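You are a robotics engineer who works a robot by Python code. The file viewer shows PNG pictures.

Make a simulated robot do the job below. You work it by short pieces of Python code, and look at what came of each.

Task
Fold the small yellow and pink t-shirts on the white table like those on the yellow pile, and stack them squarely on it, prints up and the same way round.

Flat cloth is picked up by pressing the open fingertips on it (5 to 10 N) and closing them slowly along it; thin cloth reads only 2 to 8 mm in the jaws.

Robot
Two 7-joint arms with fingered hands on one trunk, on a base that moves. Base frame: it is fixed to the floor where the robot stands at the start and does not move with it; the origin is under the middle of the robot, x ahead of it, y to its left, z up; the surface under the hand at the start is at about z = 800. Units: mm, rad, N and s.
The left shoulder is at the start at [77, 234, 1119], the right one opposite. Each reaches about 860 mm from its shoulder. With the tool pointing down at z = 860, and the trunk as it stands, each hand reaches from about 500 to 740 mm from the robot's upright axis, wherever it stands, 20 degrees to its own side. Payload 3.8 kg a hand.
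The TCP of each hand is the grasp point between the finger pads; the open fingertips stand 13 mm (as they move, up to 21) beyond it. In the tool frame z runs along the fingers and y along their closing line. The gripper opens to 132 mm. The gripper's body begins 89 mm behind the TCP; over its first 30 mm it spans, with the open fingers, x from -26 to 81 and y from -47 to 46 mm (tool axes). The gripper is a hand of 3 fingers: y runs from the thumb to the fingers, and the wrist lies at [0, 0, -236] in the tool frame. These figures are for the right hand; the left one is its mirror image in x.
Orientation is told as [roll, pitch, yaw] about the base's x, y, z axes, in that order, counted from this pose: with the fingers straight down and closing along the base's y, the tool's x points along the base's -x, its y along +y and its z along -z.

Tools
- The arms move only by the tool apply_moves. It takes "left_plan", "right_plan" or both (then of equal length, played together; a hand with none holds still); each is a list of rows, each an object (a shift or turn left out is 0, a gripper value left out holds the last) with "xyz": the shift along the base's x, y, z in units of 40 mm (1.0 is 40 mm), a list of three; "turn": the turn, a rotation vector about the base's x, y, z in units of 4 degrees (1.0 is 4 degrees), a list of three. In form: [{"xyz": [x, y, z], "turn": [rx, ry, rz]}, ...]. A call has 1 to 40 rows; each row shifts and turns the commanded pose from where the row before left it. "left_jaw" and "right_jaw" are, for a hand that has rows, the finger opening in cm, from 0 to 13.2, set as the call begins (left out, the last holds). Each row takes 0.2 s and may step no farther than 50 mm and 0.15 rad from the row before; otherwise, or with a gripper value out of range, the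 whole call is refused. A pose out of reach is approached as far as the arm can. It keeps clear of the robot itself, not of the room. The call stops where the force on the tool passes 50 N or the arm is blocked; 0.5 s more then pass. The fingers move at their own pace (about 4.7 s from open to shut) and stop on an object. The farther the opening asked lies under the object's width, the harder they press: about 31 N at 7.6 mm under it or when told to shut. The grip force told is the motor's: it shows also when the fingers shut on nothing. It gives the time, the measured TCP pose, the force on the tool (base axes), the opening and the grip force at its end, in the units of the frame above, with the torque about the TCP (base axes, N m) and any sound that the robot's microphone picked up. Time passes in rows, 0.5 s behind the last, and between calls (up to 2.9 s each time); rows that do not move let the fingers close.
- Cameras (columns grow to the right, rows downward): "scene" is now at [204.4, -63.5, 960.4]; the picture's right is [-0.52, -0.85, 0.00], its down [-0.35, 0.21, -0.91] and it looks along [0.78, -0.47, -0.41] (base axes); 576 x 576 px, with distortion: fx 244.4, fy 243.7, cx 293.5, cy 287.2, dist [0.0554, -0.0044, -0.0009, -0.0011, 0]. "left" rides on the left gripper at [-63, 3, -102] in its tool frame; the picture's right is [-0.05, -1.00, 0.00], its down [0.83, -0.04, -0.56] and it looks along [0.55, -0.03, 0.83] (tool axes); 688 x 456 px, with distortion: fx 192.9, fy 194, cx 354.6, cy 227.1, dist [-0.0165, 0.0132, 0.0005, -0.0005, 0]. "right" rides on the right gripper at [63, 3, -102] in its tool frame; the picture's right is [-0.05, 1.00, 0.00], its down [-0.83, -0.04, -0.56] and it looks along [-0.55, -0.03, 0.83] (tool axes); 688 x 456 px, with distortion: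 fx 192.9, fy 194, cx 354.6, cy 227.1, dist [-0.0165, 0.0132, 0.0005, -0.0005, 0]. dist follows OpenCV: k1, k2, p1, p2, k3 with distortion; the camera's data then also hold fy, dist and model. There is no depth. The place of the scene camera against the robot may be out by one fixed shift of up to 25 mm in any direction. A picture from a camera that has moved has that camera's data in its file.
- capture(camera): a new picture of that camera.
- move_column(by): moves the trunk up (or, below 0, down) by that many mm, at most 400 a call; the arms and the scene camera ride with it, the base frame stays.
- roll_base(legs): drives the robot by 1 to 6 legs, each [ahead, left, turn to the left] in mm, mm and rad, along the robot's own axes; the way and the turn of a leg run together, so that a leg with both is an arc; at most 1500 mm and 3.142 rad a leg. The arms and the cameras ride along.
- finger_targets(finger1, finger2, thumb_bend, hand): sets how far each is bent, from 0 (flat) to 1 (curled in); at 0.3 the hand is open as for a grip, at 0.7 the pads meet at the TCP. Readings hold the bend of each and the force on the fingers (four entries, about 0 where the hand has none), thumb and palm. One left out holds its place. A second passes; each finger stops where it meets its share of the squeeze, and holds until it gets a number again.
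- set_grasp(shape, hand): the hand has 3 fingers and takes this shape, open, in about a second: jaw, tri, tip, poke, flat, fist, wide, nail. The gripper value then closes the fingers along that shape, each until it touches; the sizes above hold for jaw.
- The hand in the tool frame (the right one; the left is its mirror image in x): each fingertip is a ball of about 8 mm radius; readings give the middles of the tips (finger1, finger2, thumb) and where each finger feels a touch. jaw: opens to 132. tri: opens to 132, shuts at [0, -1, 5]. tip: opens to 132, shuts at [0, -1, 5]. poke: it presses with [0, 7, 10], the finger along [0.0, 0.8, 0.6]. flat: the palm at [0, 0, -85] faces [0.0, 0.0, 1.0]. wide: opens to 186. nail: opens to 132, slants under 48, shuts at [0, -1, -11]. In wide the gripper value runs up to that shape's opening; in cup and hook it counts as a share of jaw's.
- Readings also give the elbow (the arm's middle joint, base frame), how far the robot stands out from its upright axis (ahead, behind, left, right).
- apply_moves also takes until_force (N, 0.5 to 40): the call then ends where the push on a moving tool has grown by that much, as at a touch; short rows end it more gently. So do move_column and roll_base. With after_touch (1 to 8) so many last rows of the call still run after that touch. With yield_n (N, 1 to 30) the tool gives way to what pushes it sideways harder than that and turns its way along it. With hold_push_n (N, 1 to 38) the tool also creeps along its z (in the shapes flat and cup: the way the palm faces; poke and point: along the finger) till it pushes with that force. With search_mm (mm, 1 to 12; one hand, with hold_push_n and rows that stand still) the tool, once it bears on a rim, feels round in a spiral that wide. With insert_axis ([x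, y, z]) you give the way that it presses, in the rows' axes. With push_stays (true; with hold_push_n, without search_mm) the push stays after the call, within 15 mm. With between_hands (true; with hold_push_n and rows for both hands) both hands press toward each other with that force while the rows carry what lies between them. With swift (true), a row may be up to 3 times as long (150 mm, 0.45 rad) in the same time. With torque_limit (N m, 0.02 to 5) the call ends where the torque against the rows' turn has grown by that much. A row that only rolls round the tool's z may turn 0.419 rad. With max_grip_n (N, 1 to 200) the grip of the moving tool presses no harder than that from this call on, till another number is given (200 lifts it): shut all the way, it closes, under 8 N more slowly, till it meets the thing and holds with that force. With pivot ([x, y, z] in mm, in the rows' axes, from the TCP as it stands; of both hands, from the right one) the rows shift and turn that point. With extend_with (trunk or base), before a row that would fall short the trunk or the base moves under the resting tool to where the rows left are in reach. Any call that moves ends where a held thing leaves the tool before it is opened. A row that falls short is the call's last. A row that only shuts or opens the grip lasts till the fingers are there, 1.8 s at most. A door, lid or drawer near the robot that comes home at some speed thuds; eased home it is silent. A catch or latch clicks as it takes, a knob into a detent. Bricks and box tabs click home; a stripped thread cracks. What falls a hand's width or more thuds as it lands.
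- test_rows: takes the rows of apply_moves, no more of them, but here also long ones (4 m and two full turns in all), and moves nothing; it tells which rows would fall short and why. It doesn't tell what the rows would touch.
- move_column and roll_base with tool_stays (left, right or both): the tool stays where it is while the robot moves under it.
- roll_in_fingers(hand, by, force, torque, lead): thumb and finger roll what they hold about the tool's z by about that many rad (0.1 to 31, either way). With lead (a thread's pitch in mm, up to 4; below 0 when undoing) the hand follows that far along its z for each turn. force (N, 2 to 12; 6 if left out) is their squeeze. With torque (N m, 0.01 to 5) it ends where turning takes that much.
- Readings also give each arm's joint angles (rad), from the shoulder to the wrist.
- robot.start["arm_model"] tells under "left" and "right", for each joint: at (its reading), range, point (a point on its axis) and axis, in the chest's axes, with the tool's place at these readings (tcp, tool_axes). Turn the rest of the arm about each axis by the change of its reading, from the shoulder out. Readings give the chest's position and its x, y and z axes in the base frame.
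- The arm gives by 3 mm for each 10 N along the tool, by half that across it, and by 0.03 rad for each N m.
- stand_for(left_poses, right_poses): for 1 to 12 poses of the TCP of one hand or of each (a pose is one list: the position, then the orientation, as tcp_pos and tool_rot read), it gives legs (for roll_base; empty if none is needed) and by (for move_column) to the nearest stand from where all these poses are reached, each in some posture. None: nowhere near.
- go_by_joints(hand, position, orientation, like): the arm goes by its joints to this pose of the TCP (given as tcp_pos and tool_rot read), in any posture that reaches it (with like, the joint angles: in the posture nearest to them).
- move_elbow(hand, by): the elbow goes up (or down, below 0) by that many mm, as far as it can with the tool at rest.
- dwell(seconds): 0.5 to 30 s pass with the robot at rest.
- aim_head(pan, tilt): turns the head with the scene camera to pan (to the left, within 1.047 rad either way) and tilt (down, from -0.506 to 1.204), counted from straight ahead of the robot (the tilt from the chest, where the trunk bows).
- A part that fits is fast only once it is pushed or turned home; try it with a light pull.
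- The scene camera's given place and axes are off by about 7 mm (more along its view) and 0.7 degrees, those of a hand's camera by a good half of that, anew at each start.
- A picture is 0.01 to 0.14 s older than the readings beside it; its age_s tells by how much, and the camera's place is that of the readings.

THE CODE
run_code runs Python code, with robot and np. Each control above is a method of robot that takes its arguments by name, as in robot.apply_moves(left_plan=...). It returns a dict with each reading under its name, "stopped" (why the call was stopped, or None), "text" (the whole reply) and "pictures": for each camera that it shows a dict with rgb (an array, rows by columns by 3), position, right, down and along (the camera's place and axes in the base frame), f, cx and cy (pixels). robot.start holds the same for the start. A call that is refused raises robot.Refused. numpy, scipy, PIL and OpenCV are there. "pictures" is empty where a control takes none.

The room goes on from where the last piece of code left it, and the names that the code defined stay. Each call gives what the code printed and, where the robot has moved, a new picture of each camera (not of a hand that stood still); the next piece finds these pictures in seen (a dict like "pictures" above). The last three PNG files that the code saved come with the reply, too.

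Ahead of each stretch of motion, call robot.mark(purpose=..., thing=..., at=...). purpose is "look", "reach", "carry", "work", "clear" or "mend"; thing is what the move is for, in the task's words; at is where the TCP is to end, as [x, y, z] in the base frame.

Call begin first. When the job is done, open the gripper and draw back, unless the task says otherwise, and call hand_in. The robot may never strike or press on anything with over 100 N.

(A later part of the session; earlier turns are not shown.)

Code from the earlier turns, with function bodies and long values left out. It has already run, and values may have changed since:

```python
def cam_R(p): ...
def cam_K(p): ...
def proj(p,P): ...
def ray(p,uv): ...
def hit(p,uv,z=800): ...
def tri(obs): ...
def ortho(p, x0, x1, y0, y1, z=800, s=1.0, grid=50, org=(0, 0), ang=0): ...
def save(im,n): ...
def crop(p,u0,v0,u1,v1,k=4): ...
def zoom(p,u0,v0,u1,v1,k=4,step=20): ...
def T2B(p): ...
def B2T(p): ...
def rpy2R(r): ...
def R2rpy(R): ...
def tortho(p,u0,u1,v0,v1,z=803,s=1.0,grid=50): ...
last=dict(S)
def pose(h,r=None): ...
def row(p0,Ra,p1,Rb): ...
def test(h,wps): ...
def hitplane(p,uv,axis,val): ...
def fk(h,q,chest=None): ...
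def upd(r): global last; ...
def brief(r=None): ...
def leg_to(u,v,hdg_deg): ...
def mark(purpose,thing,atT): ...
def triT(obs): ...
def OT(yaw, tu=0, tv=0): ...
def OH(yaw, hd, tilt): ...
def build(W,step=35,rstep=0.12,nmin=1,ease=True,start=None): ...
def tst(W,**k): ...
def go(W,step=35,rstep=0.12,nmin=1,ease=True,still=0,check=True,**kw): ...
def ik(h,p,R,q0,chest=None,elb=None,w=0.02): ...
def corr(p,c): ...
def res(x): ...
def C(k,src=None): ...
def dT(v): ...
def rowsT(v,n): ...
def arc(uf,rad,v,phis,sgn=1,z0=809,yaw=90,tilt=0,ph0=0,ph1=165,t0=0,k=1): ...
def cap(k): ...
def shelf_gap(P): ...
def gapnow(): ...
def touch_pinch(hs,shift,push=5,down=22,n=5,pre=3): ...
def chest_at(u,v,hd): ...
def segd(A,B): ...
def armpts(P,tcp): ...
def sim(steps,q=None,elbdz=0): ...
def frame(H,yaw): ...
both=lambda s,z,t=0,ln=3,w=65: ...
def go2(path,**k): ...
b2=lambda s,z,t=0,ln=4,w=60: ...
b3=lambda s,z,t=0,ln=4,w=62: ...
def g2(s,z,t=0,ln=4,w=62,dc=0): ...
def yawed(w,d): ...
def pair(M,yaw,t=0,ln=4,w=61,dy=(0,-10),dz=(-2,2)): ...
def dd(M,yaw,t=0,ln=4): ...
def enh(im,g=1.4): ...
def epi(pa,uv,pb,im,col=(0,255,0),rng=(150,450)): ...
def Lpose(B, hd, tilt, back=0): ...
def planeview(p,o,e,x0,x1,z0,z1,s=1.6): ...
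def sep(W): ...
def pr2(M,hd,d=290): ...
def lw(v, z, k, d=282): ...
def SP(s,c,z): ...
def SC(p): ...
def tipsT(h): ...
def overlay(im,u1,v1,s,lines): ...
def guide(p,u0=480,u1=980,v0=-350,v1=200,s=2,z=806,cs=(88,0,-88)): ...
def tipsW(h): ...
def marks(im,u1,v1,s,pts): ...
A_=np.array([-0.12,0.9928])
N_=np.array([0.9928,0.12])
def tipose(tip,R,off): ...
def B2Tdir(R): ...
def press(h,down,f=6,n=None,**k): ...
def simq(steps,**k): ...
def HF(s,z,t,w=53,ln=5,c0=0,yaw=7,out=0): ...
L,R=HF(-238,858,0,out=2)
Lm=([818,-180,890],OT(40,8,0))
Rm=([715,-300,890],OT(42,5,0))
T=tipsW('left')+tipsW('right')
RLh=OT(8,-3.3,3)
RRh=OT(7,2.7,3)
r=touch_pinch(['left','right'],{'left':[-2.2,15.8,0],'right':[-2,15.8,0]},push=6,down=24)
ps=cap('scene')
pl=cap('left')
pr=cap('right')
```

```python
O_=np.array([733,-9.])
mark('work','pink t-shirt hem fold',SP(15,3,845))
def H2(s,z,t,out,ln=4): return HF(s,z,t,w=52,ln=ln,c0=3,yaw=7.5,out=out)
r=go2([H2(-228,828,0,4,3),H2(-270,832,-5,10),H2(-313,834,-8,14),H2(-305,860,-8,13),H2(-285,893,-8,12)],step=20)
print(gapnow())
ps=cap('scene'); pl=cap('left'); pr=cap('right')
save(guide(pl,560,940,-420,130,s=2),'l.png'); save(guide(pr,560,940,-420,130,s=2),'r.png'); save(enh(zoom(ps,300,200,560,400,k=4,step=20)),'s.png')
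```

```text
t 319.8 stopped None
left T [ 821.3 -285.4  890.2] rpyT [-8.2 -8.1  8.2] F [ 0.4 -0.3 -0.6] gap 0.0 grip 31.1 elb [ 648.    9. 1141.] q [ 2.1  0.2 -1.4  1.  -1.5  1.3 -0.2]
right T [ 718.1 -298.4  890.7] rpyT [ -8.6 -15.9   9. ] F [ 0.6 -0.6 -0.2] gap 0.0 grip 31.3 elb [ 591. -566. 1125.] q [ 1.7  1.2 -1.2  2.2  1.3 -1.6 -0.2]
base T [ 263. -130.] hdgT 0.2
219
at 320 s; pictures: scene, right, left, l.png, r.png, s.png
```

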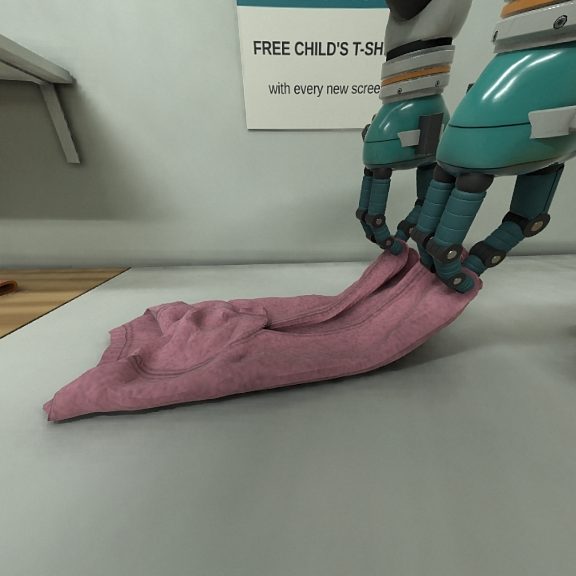

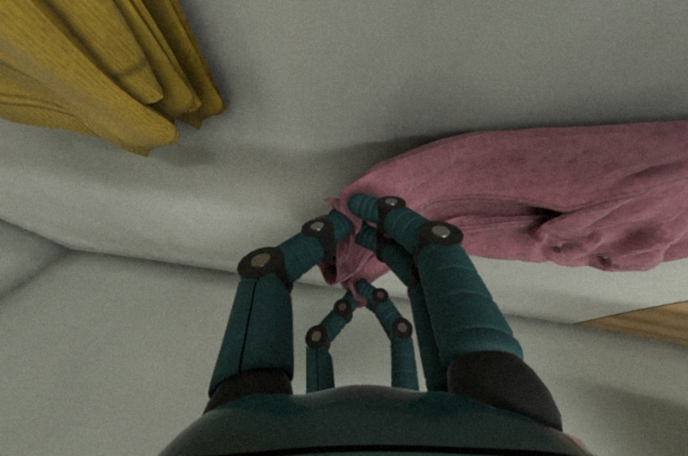

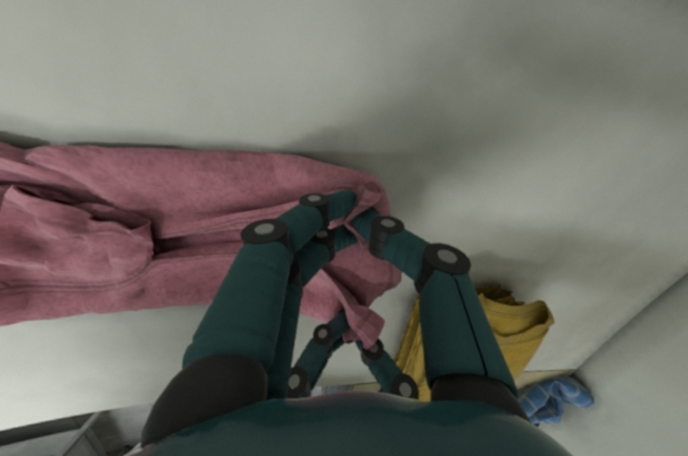

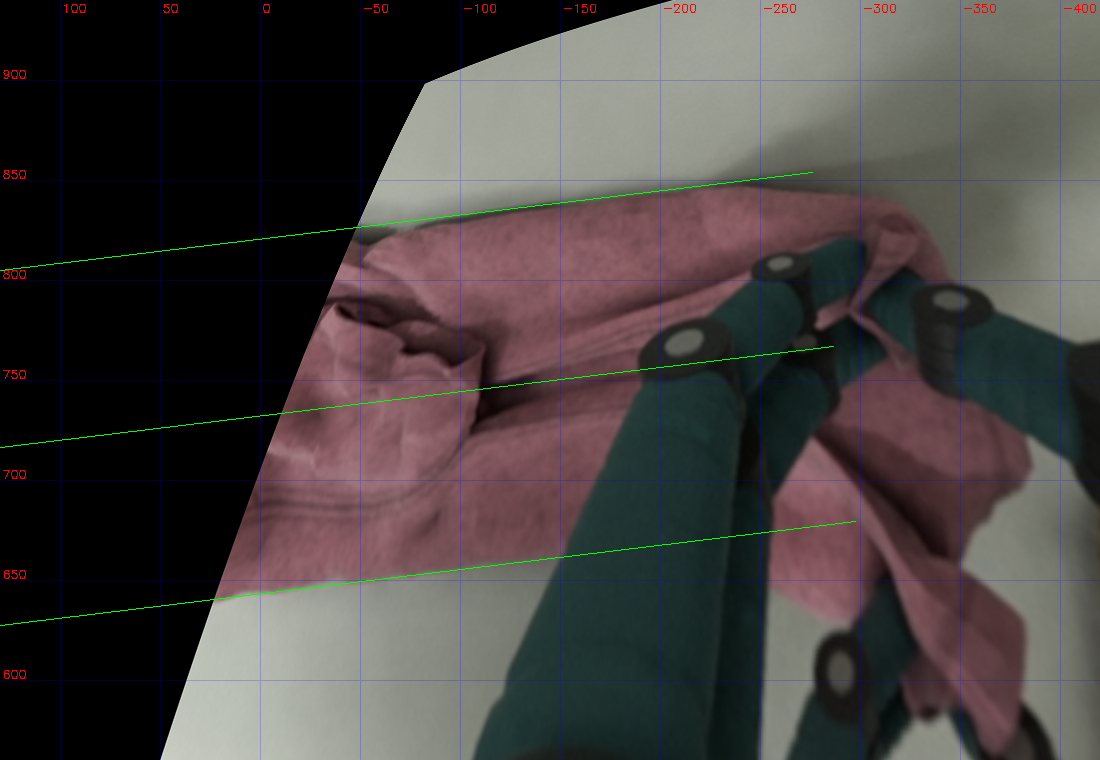

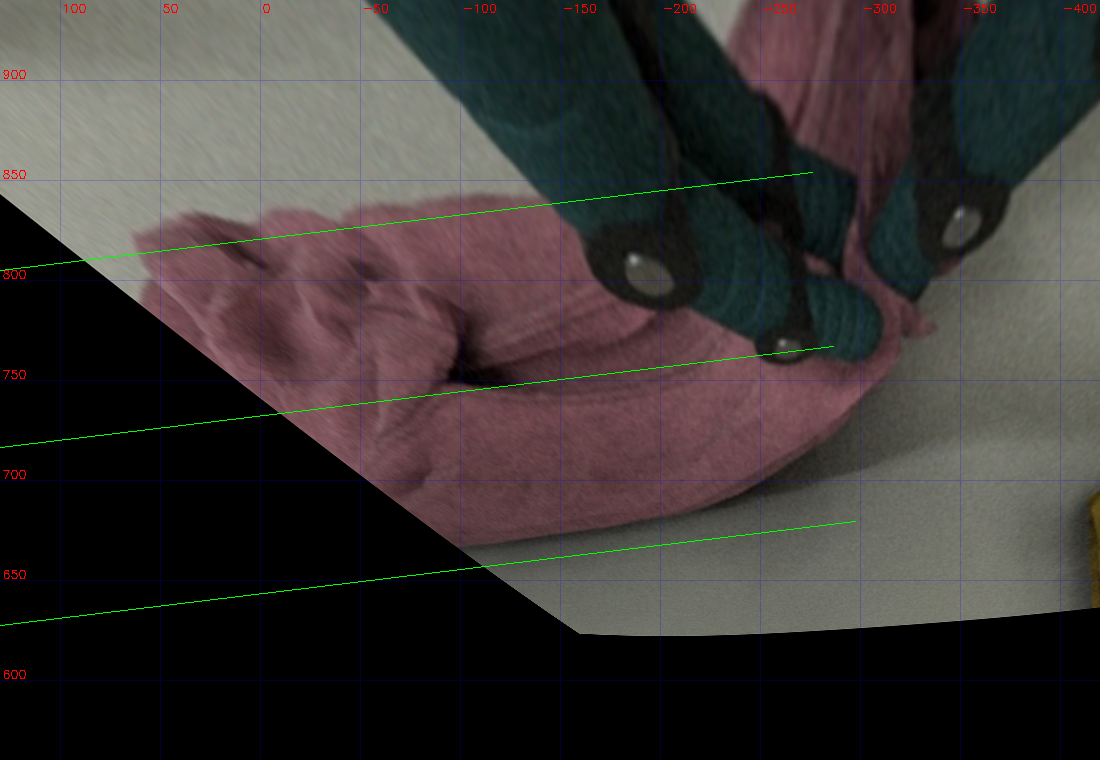

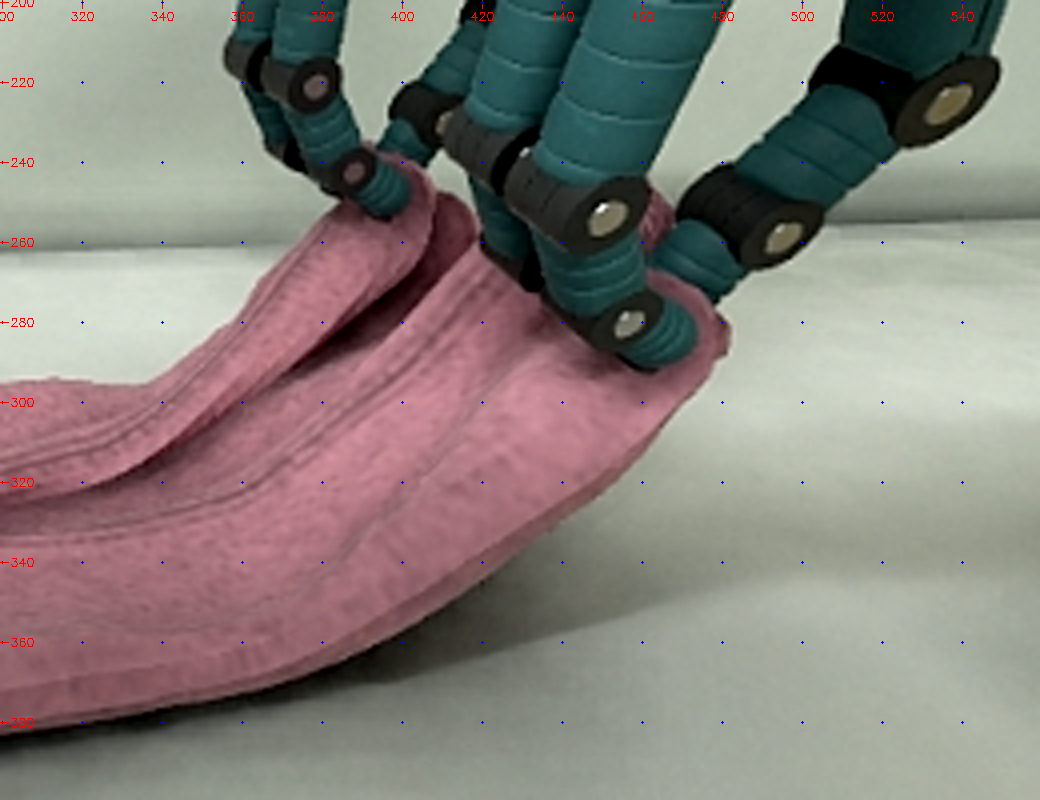

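```python
r=upd(robot.move_elbow(hand='left',by=-80)); brief()
ps=cap('scene')
save(guide(ps,560,940,-300,130,s=2.5,z=803),'s.png')
for nm,uv in (('near neck',(43,407)),('near shoulder',(48,421)),('far neck',(108,332))):
    q=hitplane(ps,uv,2,803); print(nm,q,SC(q))
b=(263,-130,0.2)
PA=[H2(-230,942,-10,8),H2(-145,958,-12,6),H2(-65,940,-13,6),H2(-5,895,-14,6),H2(20,848,-15,6)]
sim([(b,l,r_) for l,r_ in PA])
```

```text
t 321.7 stopped None
left T [ 821.5 -285.3  890.7] rpyT [-8.2 -8.   8.2] F [ 0.4 -0.3 -0.7] gap 0.0 grip 31.1 elb [ 641.   -0. 1064.] q [ 1.8  0.1 -0.9  1.  -2.1  1.6 -0.3]
right T [ 718.3 -298.3  890.5] rpyT [ -8.6 -15.9   9. ] F [ 0.4 -0.6 -0.3] gap 0.0 grip 31.3 elb [ 591. -566. 1125.] q [ 1.7  1.2 -1.2  2.2  1.3 -1.6 -0.2]
base T [ 263. -130.] hdgT 0.2
near neck [660.8  54.2 803. ] [ 71.5 -64.1]
near shoulder [647.4  39.9 803. ] [ 58.8 -79.1]
far neck [766.1  72.5 803. ] [76.9 42.6]
(263, -130, 0.2)
   left [ 815. -231.  942.] e=0,0.00 q=[ 2.   0.4 -1.2  1.2 -1.5  1.5 -0.2] elb=[ 660.   74. 1146.] shelf=159
   right [ 712. -243.  942.] e=0,0.00 q=[ 1.9  1.  -1.1  2.1  1.5 -1.8 -0.2] elb=[ 631. -505. 1144.]  arms=119
(263, -130, 0.2)
   left [ 805. -146.  958.] e=0,0.00 q=[ 2.   0.7 -1.2  1.5 -1.5  1.5 -0.2] elb=[ 655.  166. 1154.] shelf=109
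   right [ 702. -159.  958.] e=0,0.00 q=[ 2.   0.7 -1.2  1.9  1.5 -1.9 -0.1] elb=[ 659. -412. 1152.]  arms=119
(263, -130, 0.2)
   left [795. -67. 940.] e=0,0.00 q=[ 1.9  0.9 -1.2  1.7 -1.4  1.4 -0.3] elb=[ 631.  242. 1144.] shelf=90
   right [692. -79. 940.] e=0,0.00 q=[ 2.   0.4 -1.2  1.7  1.5 -1.9 -0. ] elb=[ 662. -329. 1143.]  arms=119
(263, -130, 0.2)
   left [788.  -7. 895.] e=0,0.00 q=[ 1.7  1.1 -1.2  1.8 -1.5  1.3 -0.4] elb=[ 602.  294. 1121.] shelf=75
   right [685. -20. 895.] e=0,0.00 q=[ 2.   0.2 -1.3  1.5  1.4 -1.8 -0. ] elb=[ 650. -267. 1120.]  arms=119
(263, -130, 0.2)
   left [785.  17. 848.] e=0,0.00 q=[ 1.6  1.1 -1.2  1.8 -1.5  1.2 -0.4] elb=[ 587.  313. 1097.] shelf=71
   right [682.   5. 848.] e=0,0.00 q=[ 2.   0.1 -1.4  1.4  1.3 -1.8 -0. ] elb=[ 638. -238. 1096.]  arms=118
at 322 s; pictures: scene, s.png
```

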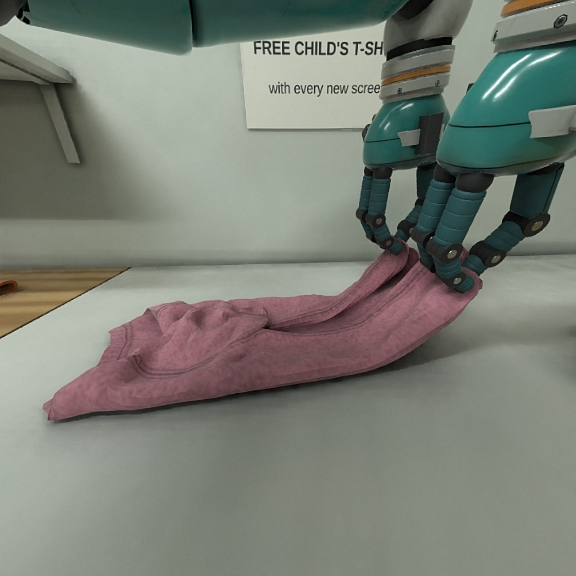

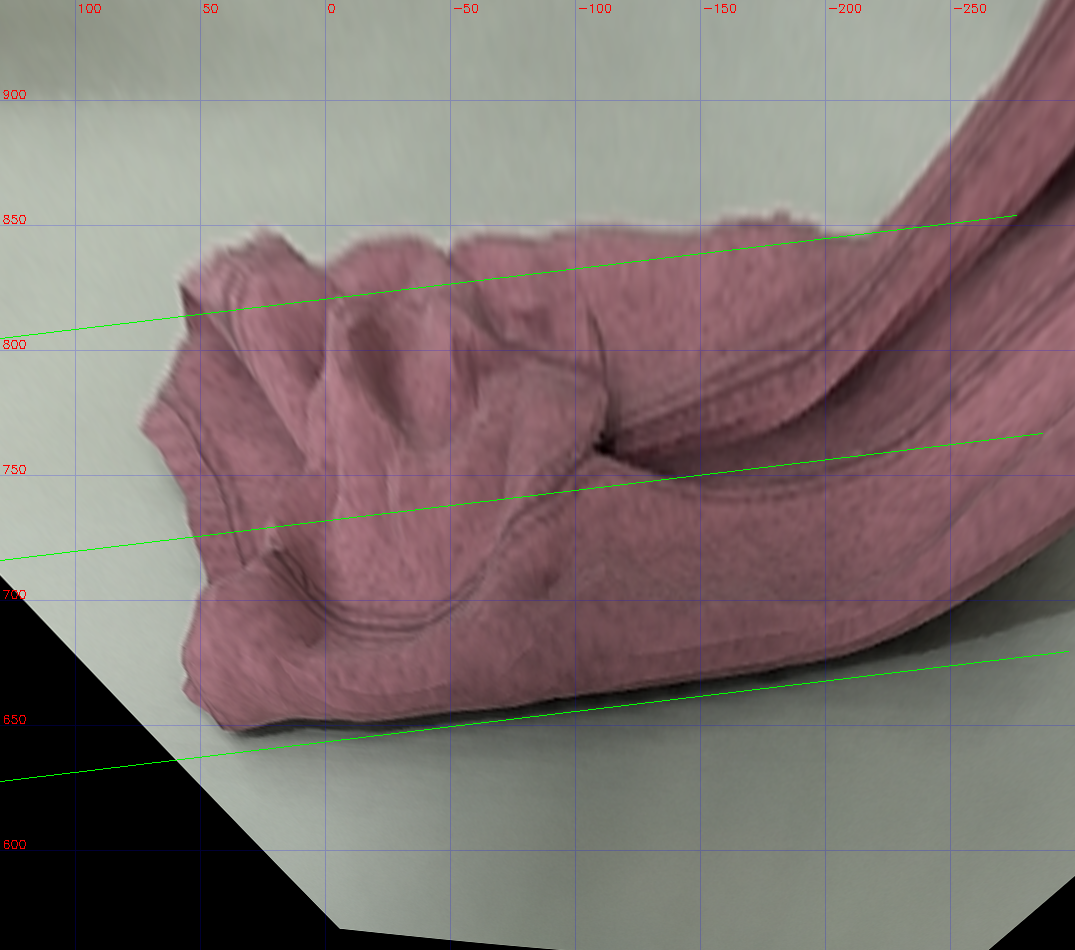

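```python
r=go2([H2(-235,932,-10,9),H2(-150,953,-12,6),H2(-80,938,-14,6)],step=28)
print(gapnow())
if gapnow()>75:
    r=go2([H2(-25,898,-16,6),H2(-2,865,-18,6),H2(4,848,-18,6)],step=20)
    print(gapnow())
ps=cap('scene'); pl=cap('left'); pr=cap('right')
save(guide(pl,560,940,-260,130,s=2.5,z=815),'l.png'); save(guide(pr,560,940,-260,130,s=2.5,z=815),'r.png'); save(enh(zoom(ps,20,230,400,450,k=3,step=20)),'s.png')
```

```text
t 324.3 stopped None
left T [797.  -81.4 937.1] rpyT [-13.8  -1.8   7.4] F [ 0.6 -0.4 -0.8] gap 0.0 grip 31.7 elb [ 642.  218. 1065.] q [ 1.6  0.8 -0.8  1.6 -1.7  1.7 -0.3]
right T [693.3 -93.6 937.9] rpyT [-14.1  -9.8   8.8] F [ 0.5 -0.7 -0.6] gap 0.0 grip 31.2 elb [ 658. -341. 1175.] q [ 2.1  0.5 -1.3  1.8  1.6 -1.8 -0. ]
base T [ 263. -130.] hdgT 0.2
95
t 326.5 stopped None
left T [787.9   1.2 848.4] rpyT [-18.   -1.9   7.8] F [ 0.3 -0.4 -1. ] gap 0.0 grip 31.0 elb [ 584.  300. 1016.] q [ 1.3  1.  -0.8  1.8 -1.7  1.5 -0.5]
right T [684.6 -11.7 847.9] rpyT [-18.   -9.5   8.9] F [ 0.4 -0.9 -0.2] gap 0.0 grip 31.0 elb [ 640. -239. 1123.] q [ 2.1  0.1 -1.5  1.4  1.5 -1.7 -0. ]
base T [ 263. -130.] hdgT 0.2
90
at 326 s; pictures: scene, right, left, l.png, r.png, s.png
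```

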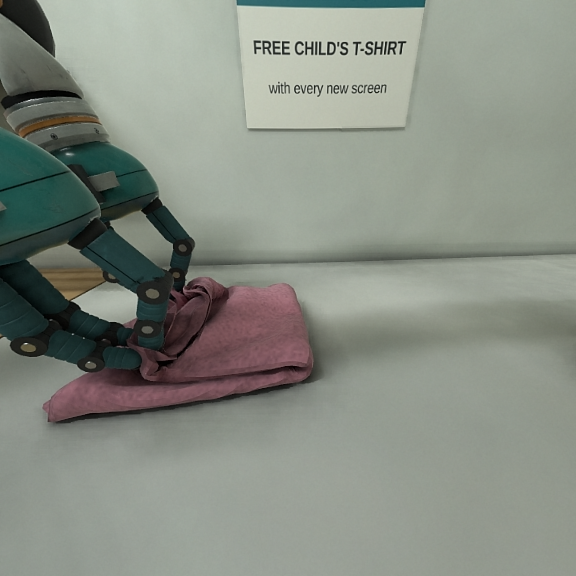

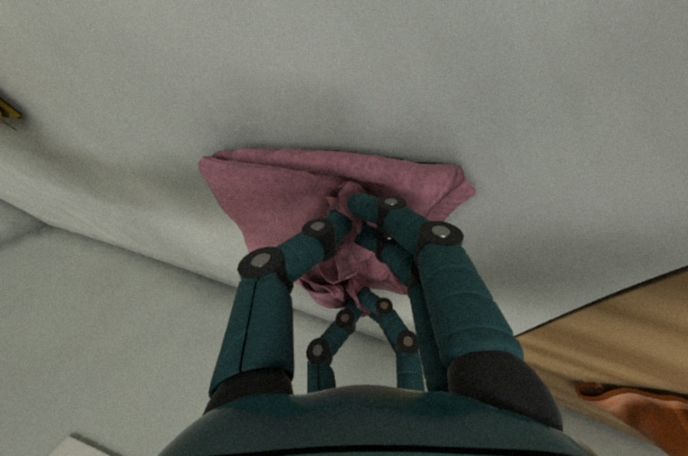

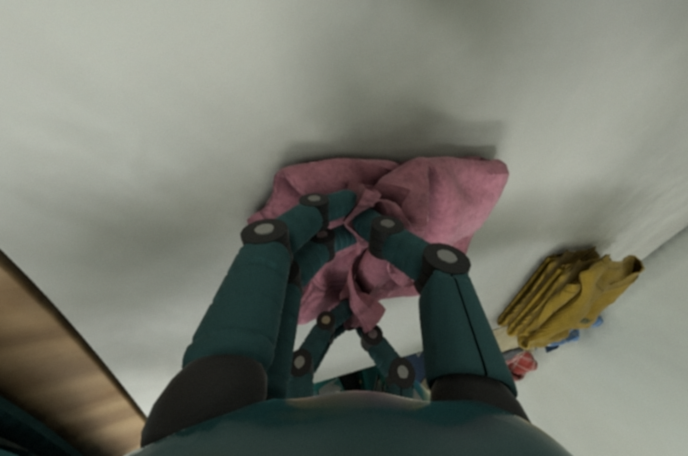

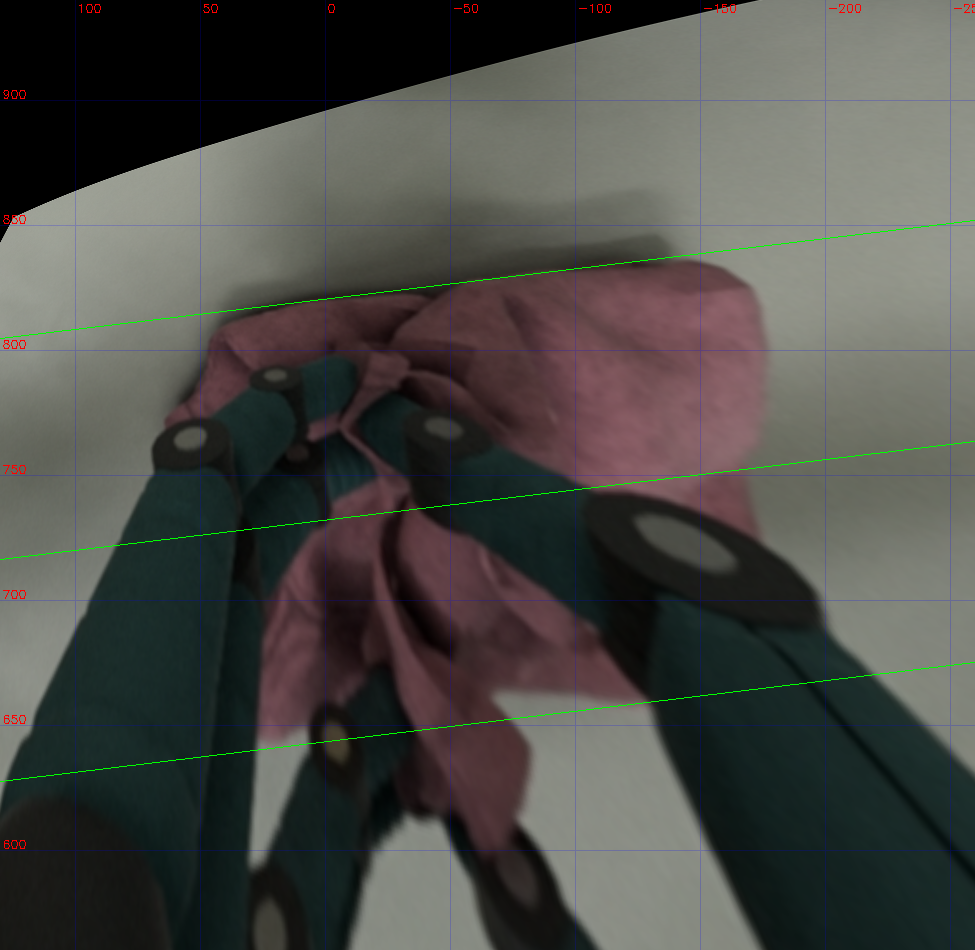

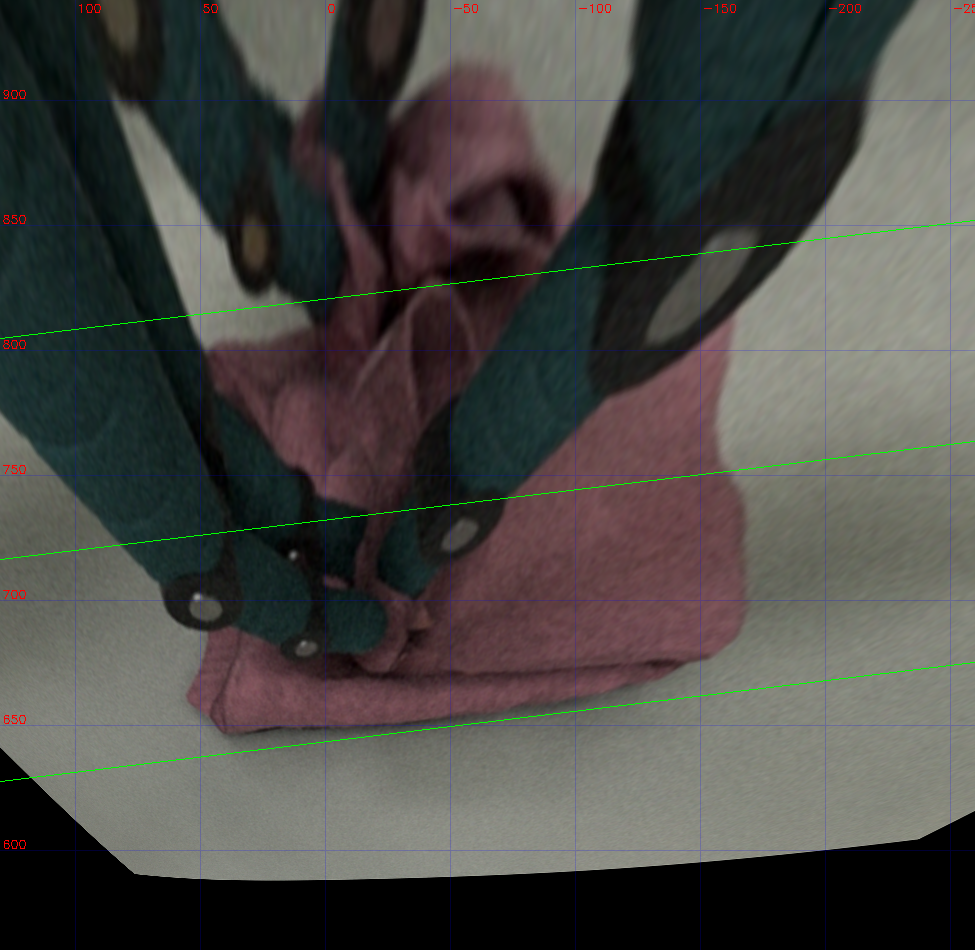

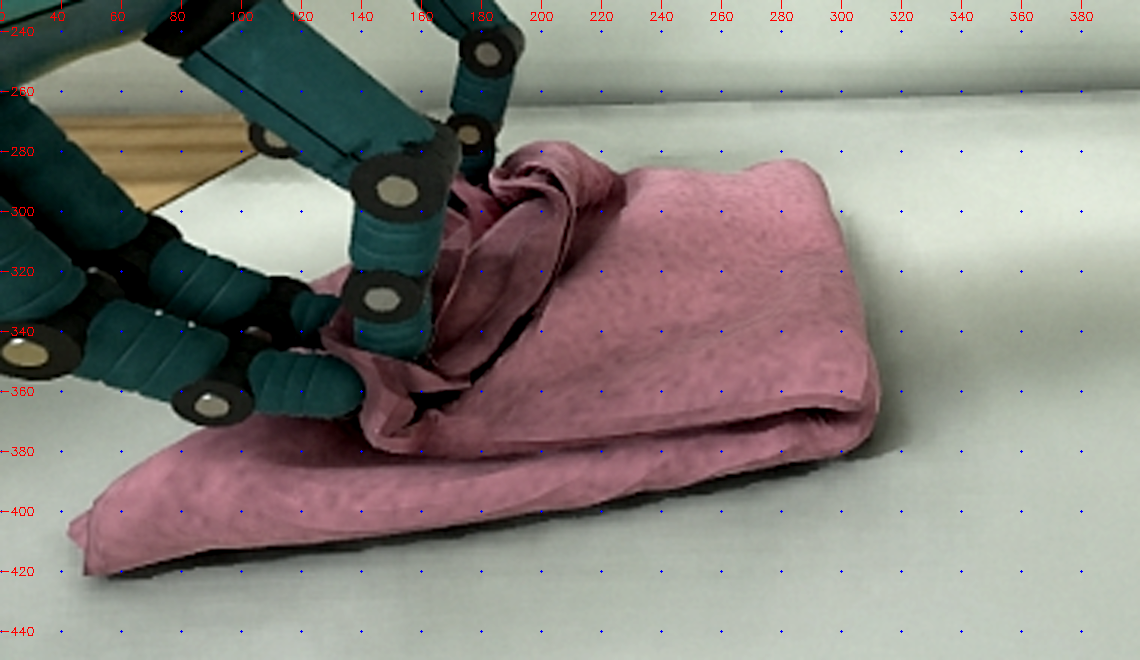

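```python
L=H2(32,847,-18,6)[0]; R=H2(18,847,-18,6)[1]
L=(list(np.array(L[0])+4*N_),L[1]); R=(list(np.array(R[0])-5*N_),R[1])
r=go2([(L,R)],step=10)
print(gapnow())
ps=cap('scene'); pl=cap('left'); pr=cap('right')
save(guide(pl,600,900,-220,110,s=3,z=815),'l.png'); save(guide(pr,600,900,-220,110,s=3,z=815),'r.png'); save(enh(zoom(ps,20,230,340,450,k=4,step=20)),'s.png')
```

```text
Traceback (most recent call last):
  File "code138", line 2, in <module>
    L=(list(np.array(L[0])+4*N_),L[1]); R=(list(np.array(R[0])-5*N_),R[1])
            ~~~~~~~~~~~~~~^~~~~
ValueError: operands could not be broadcast together with shapes (3,) (2,)
at 326 s; pictures: none, as the robot has not moved
```

```python
N3=np.array([*N_,0]); A3=np.array([*A_,0])
L=H2(32,847,-18,6)[0]; R=H2(18,847,-18,6)[1]
L=(list(np.array(L[0])+4*N3),L[1]); R=(list(np.array(R[0])-5*N3),R[1])
r=go2([(L,R)],step=10)
print(gapnow())
ps=cap('scene'); pl=cap('left'); pr=cap('right')
save(guide(pl,600,900,-220,110,s=3,z=815),'l.png'); save(guide(pr,600,900,-220,110,s=3,z=815),'r.png'); save(enh(zoom(ps,20,230,340,450,k=4,step=20)),'s.png')
```

```text
t 327.6 stopped None
left T [787.8  29.2 847.2] rpyT [-18.1  -1.9   7.9] F [ 0.2 -0.6 -1. ] gap 0.0 grip 31.2 elb [ 571.  318. 1020.] q [ 1.3  1.  -0.7  1.8 -1.7  1.5 -0.5]
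right T [676.7   2.1 847.5] rpyT [-18.5  -9.4   8.9] F [ 0.5 -0.6 -0.3] gap 0.0 grip 31.3 elb [ 634. -224. 1121.] q [ 2.1  0.1 -1.5  1.4  1.5 -1.7 -0. ]
base T [ 263. -130.] hdgT 0.2
76
at 328 s; pictures: scene, right, left, l.png, r.png, s.png
```

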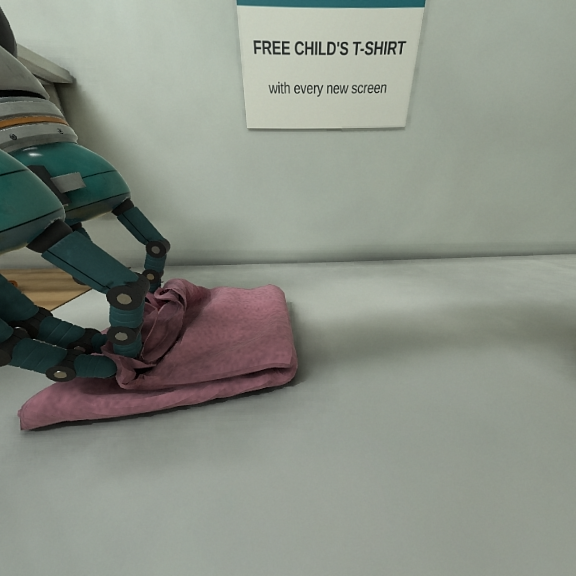

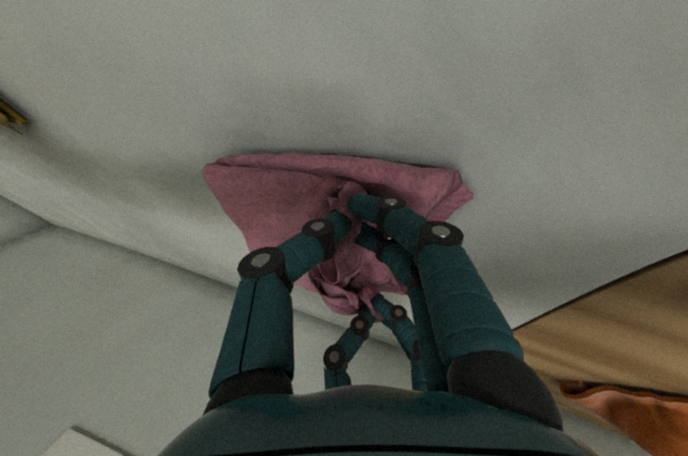

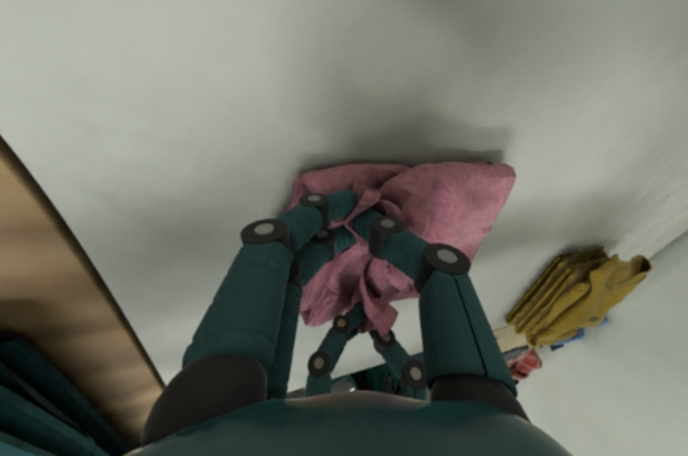

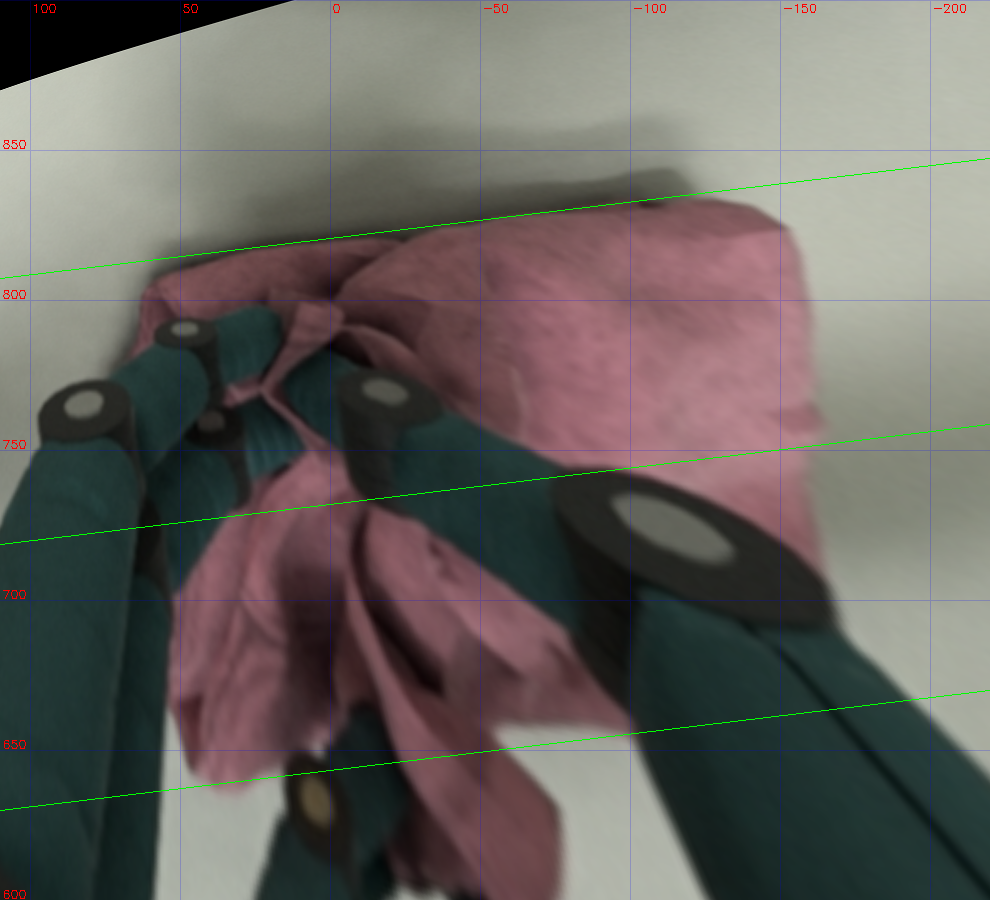

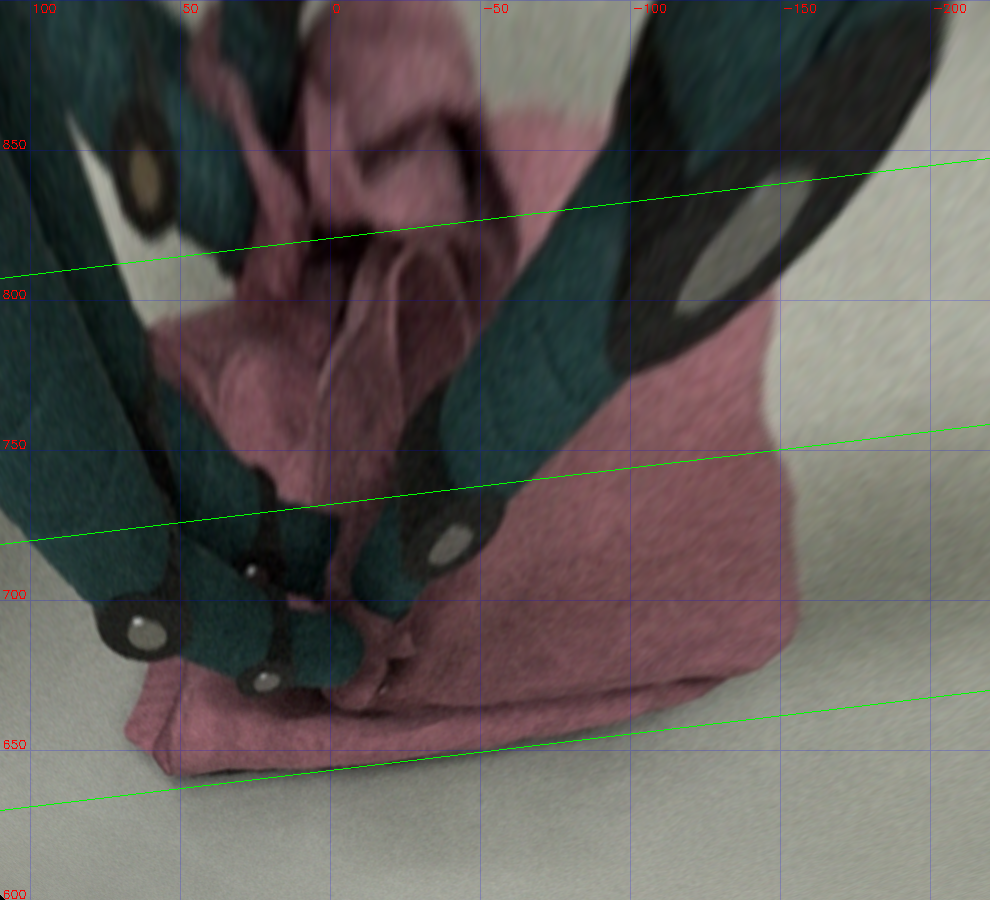

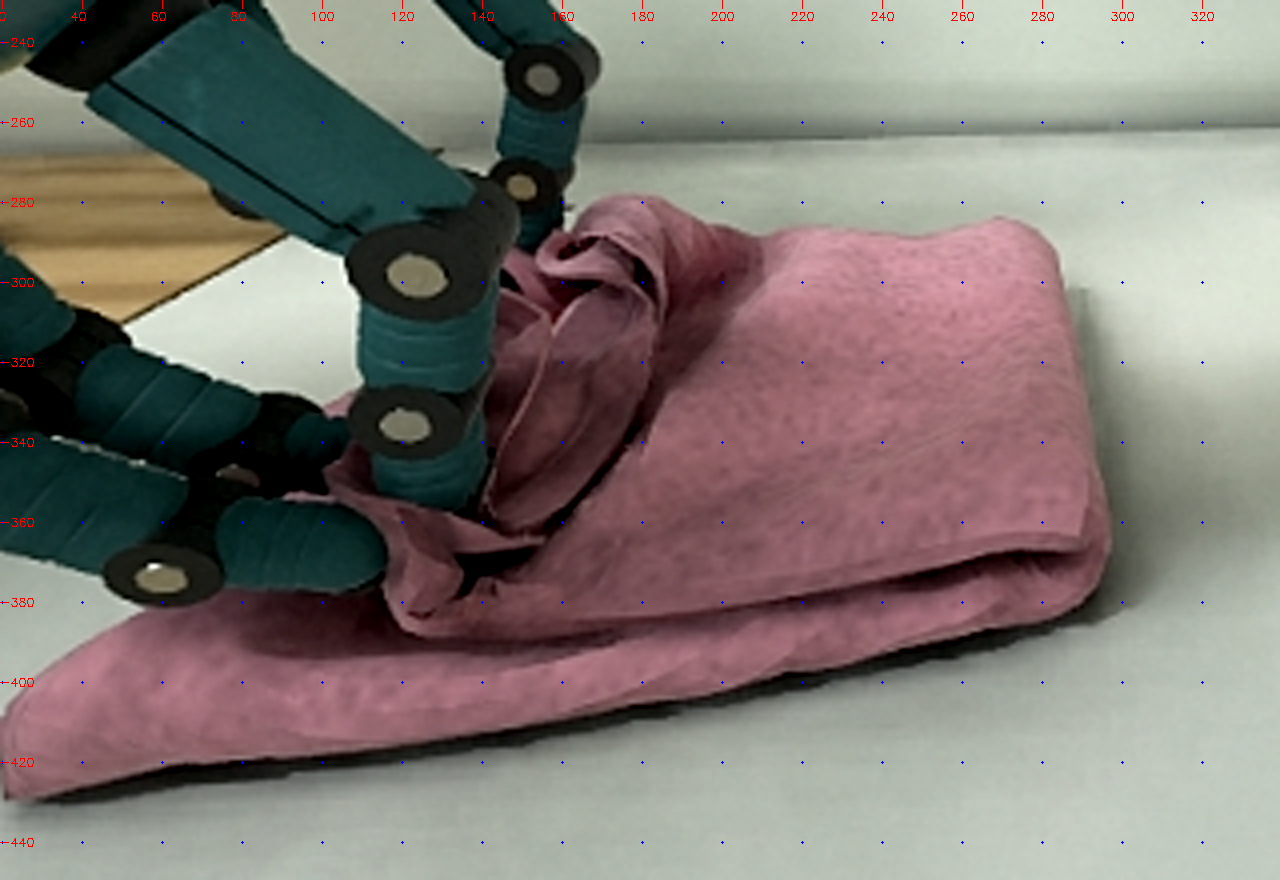

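```python
mark('clear','pink t-shirt',SP(-30,3,900))
def H3(sl,sr,z,t,out=6):
    L=H2(sl,z,t,out)[0]; R=H2(sr,z,t,out)[1]
    return ((list(np.array(L[0])+4*N3),L[1]),(list(np.array(R[0])-5*N3),R[1]))
r=go2([H3(32,18,848,-17)],nmin=1,still=3,left_jaw=2.8,right_jaw=2.8)
r=go2([H3(42,30,858,-12),H3(42,32,885,-5),H3(0,-8,905,0,4)],step=18)
print(gapnow())
ps=cap('scene'); pl=cap('left'); pr=cap('right')
save(guide(pl,600,900,-220,110,s=3,z=825),'l.png'); save(guide(pr,600,900,-220,110,s=3,z=825),'r.png'); save(enh(zoom(ps,10,230,330,450,k=4,step=20)),'s.png')
```

```text
t 329.1 stopped None
left T [787.6  30.5 847.8] rpyT [-17.   -1.6   7.9] F [ 0.3 -0.5 -1. ] gap 27.8 grip 6.3 elb [ 574.  315. 1022.] q [ 1.3  1.  -0.7  1.8 -1.7  1.5 -0.5]
right T [678.    2.5 847.7] rpyT [-17.1  -9.7   9. ] F [ 0.4 -0.9 -0.1] gap 28.3 grip 0.0 elb [ 636. -229. 1121.] q [ 2.1  0.1 -1.5  1.4  1.4 -1.7 -0. ]
base T [ 263. -130.] hdgT 0.2
t 331.2 stopped None
left T [791.2  -2.4 905.5] rpyT [0.1 0.  7.3] F [ 0.8 -0.  -0.4] gap 29.2 grip 0.1 elb [ 633.  246. 1091.] q [ 1.7  0.9 -1.   1.6 -1.6  1.8 -0.3]
right T [679.8 -23.4 904.9] rpyT [-0.2 -8.3  7.4] F [ 0.5 -0.3 -0.2] gap 28.1 grip 0.1 elb [ 662. -326. 1141.] q [ 2.   0.4 -1.3  1.7  1.5 -1.6  0. ]
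base T [ 263. -130.] hdgT 0.2
82
at 331 s; pictures: scene, right, left, l.png, r.png, s.png
```

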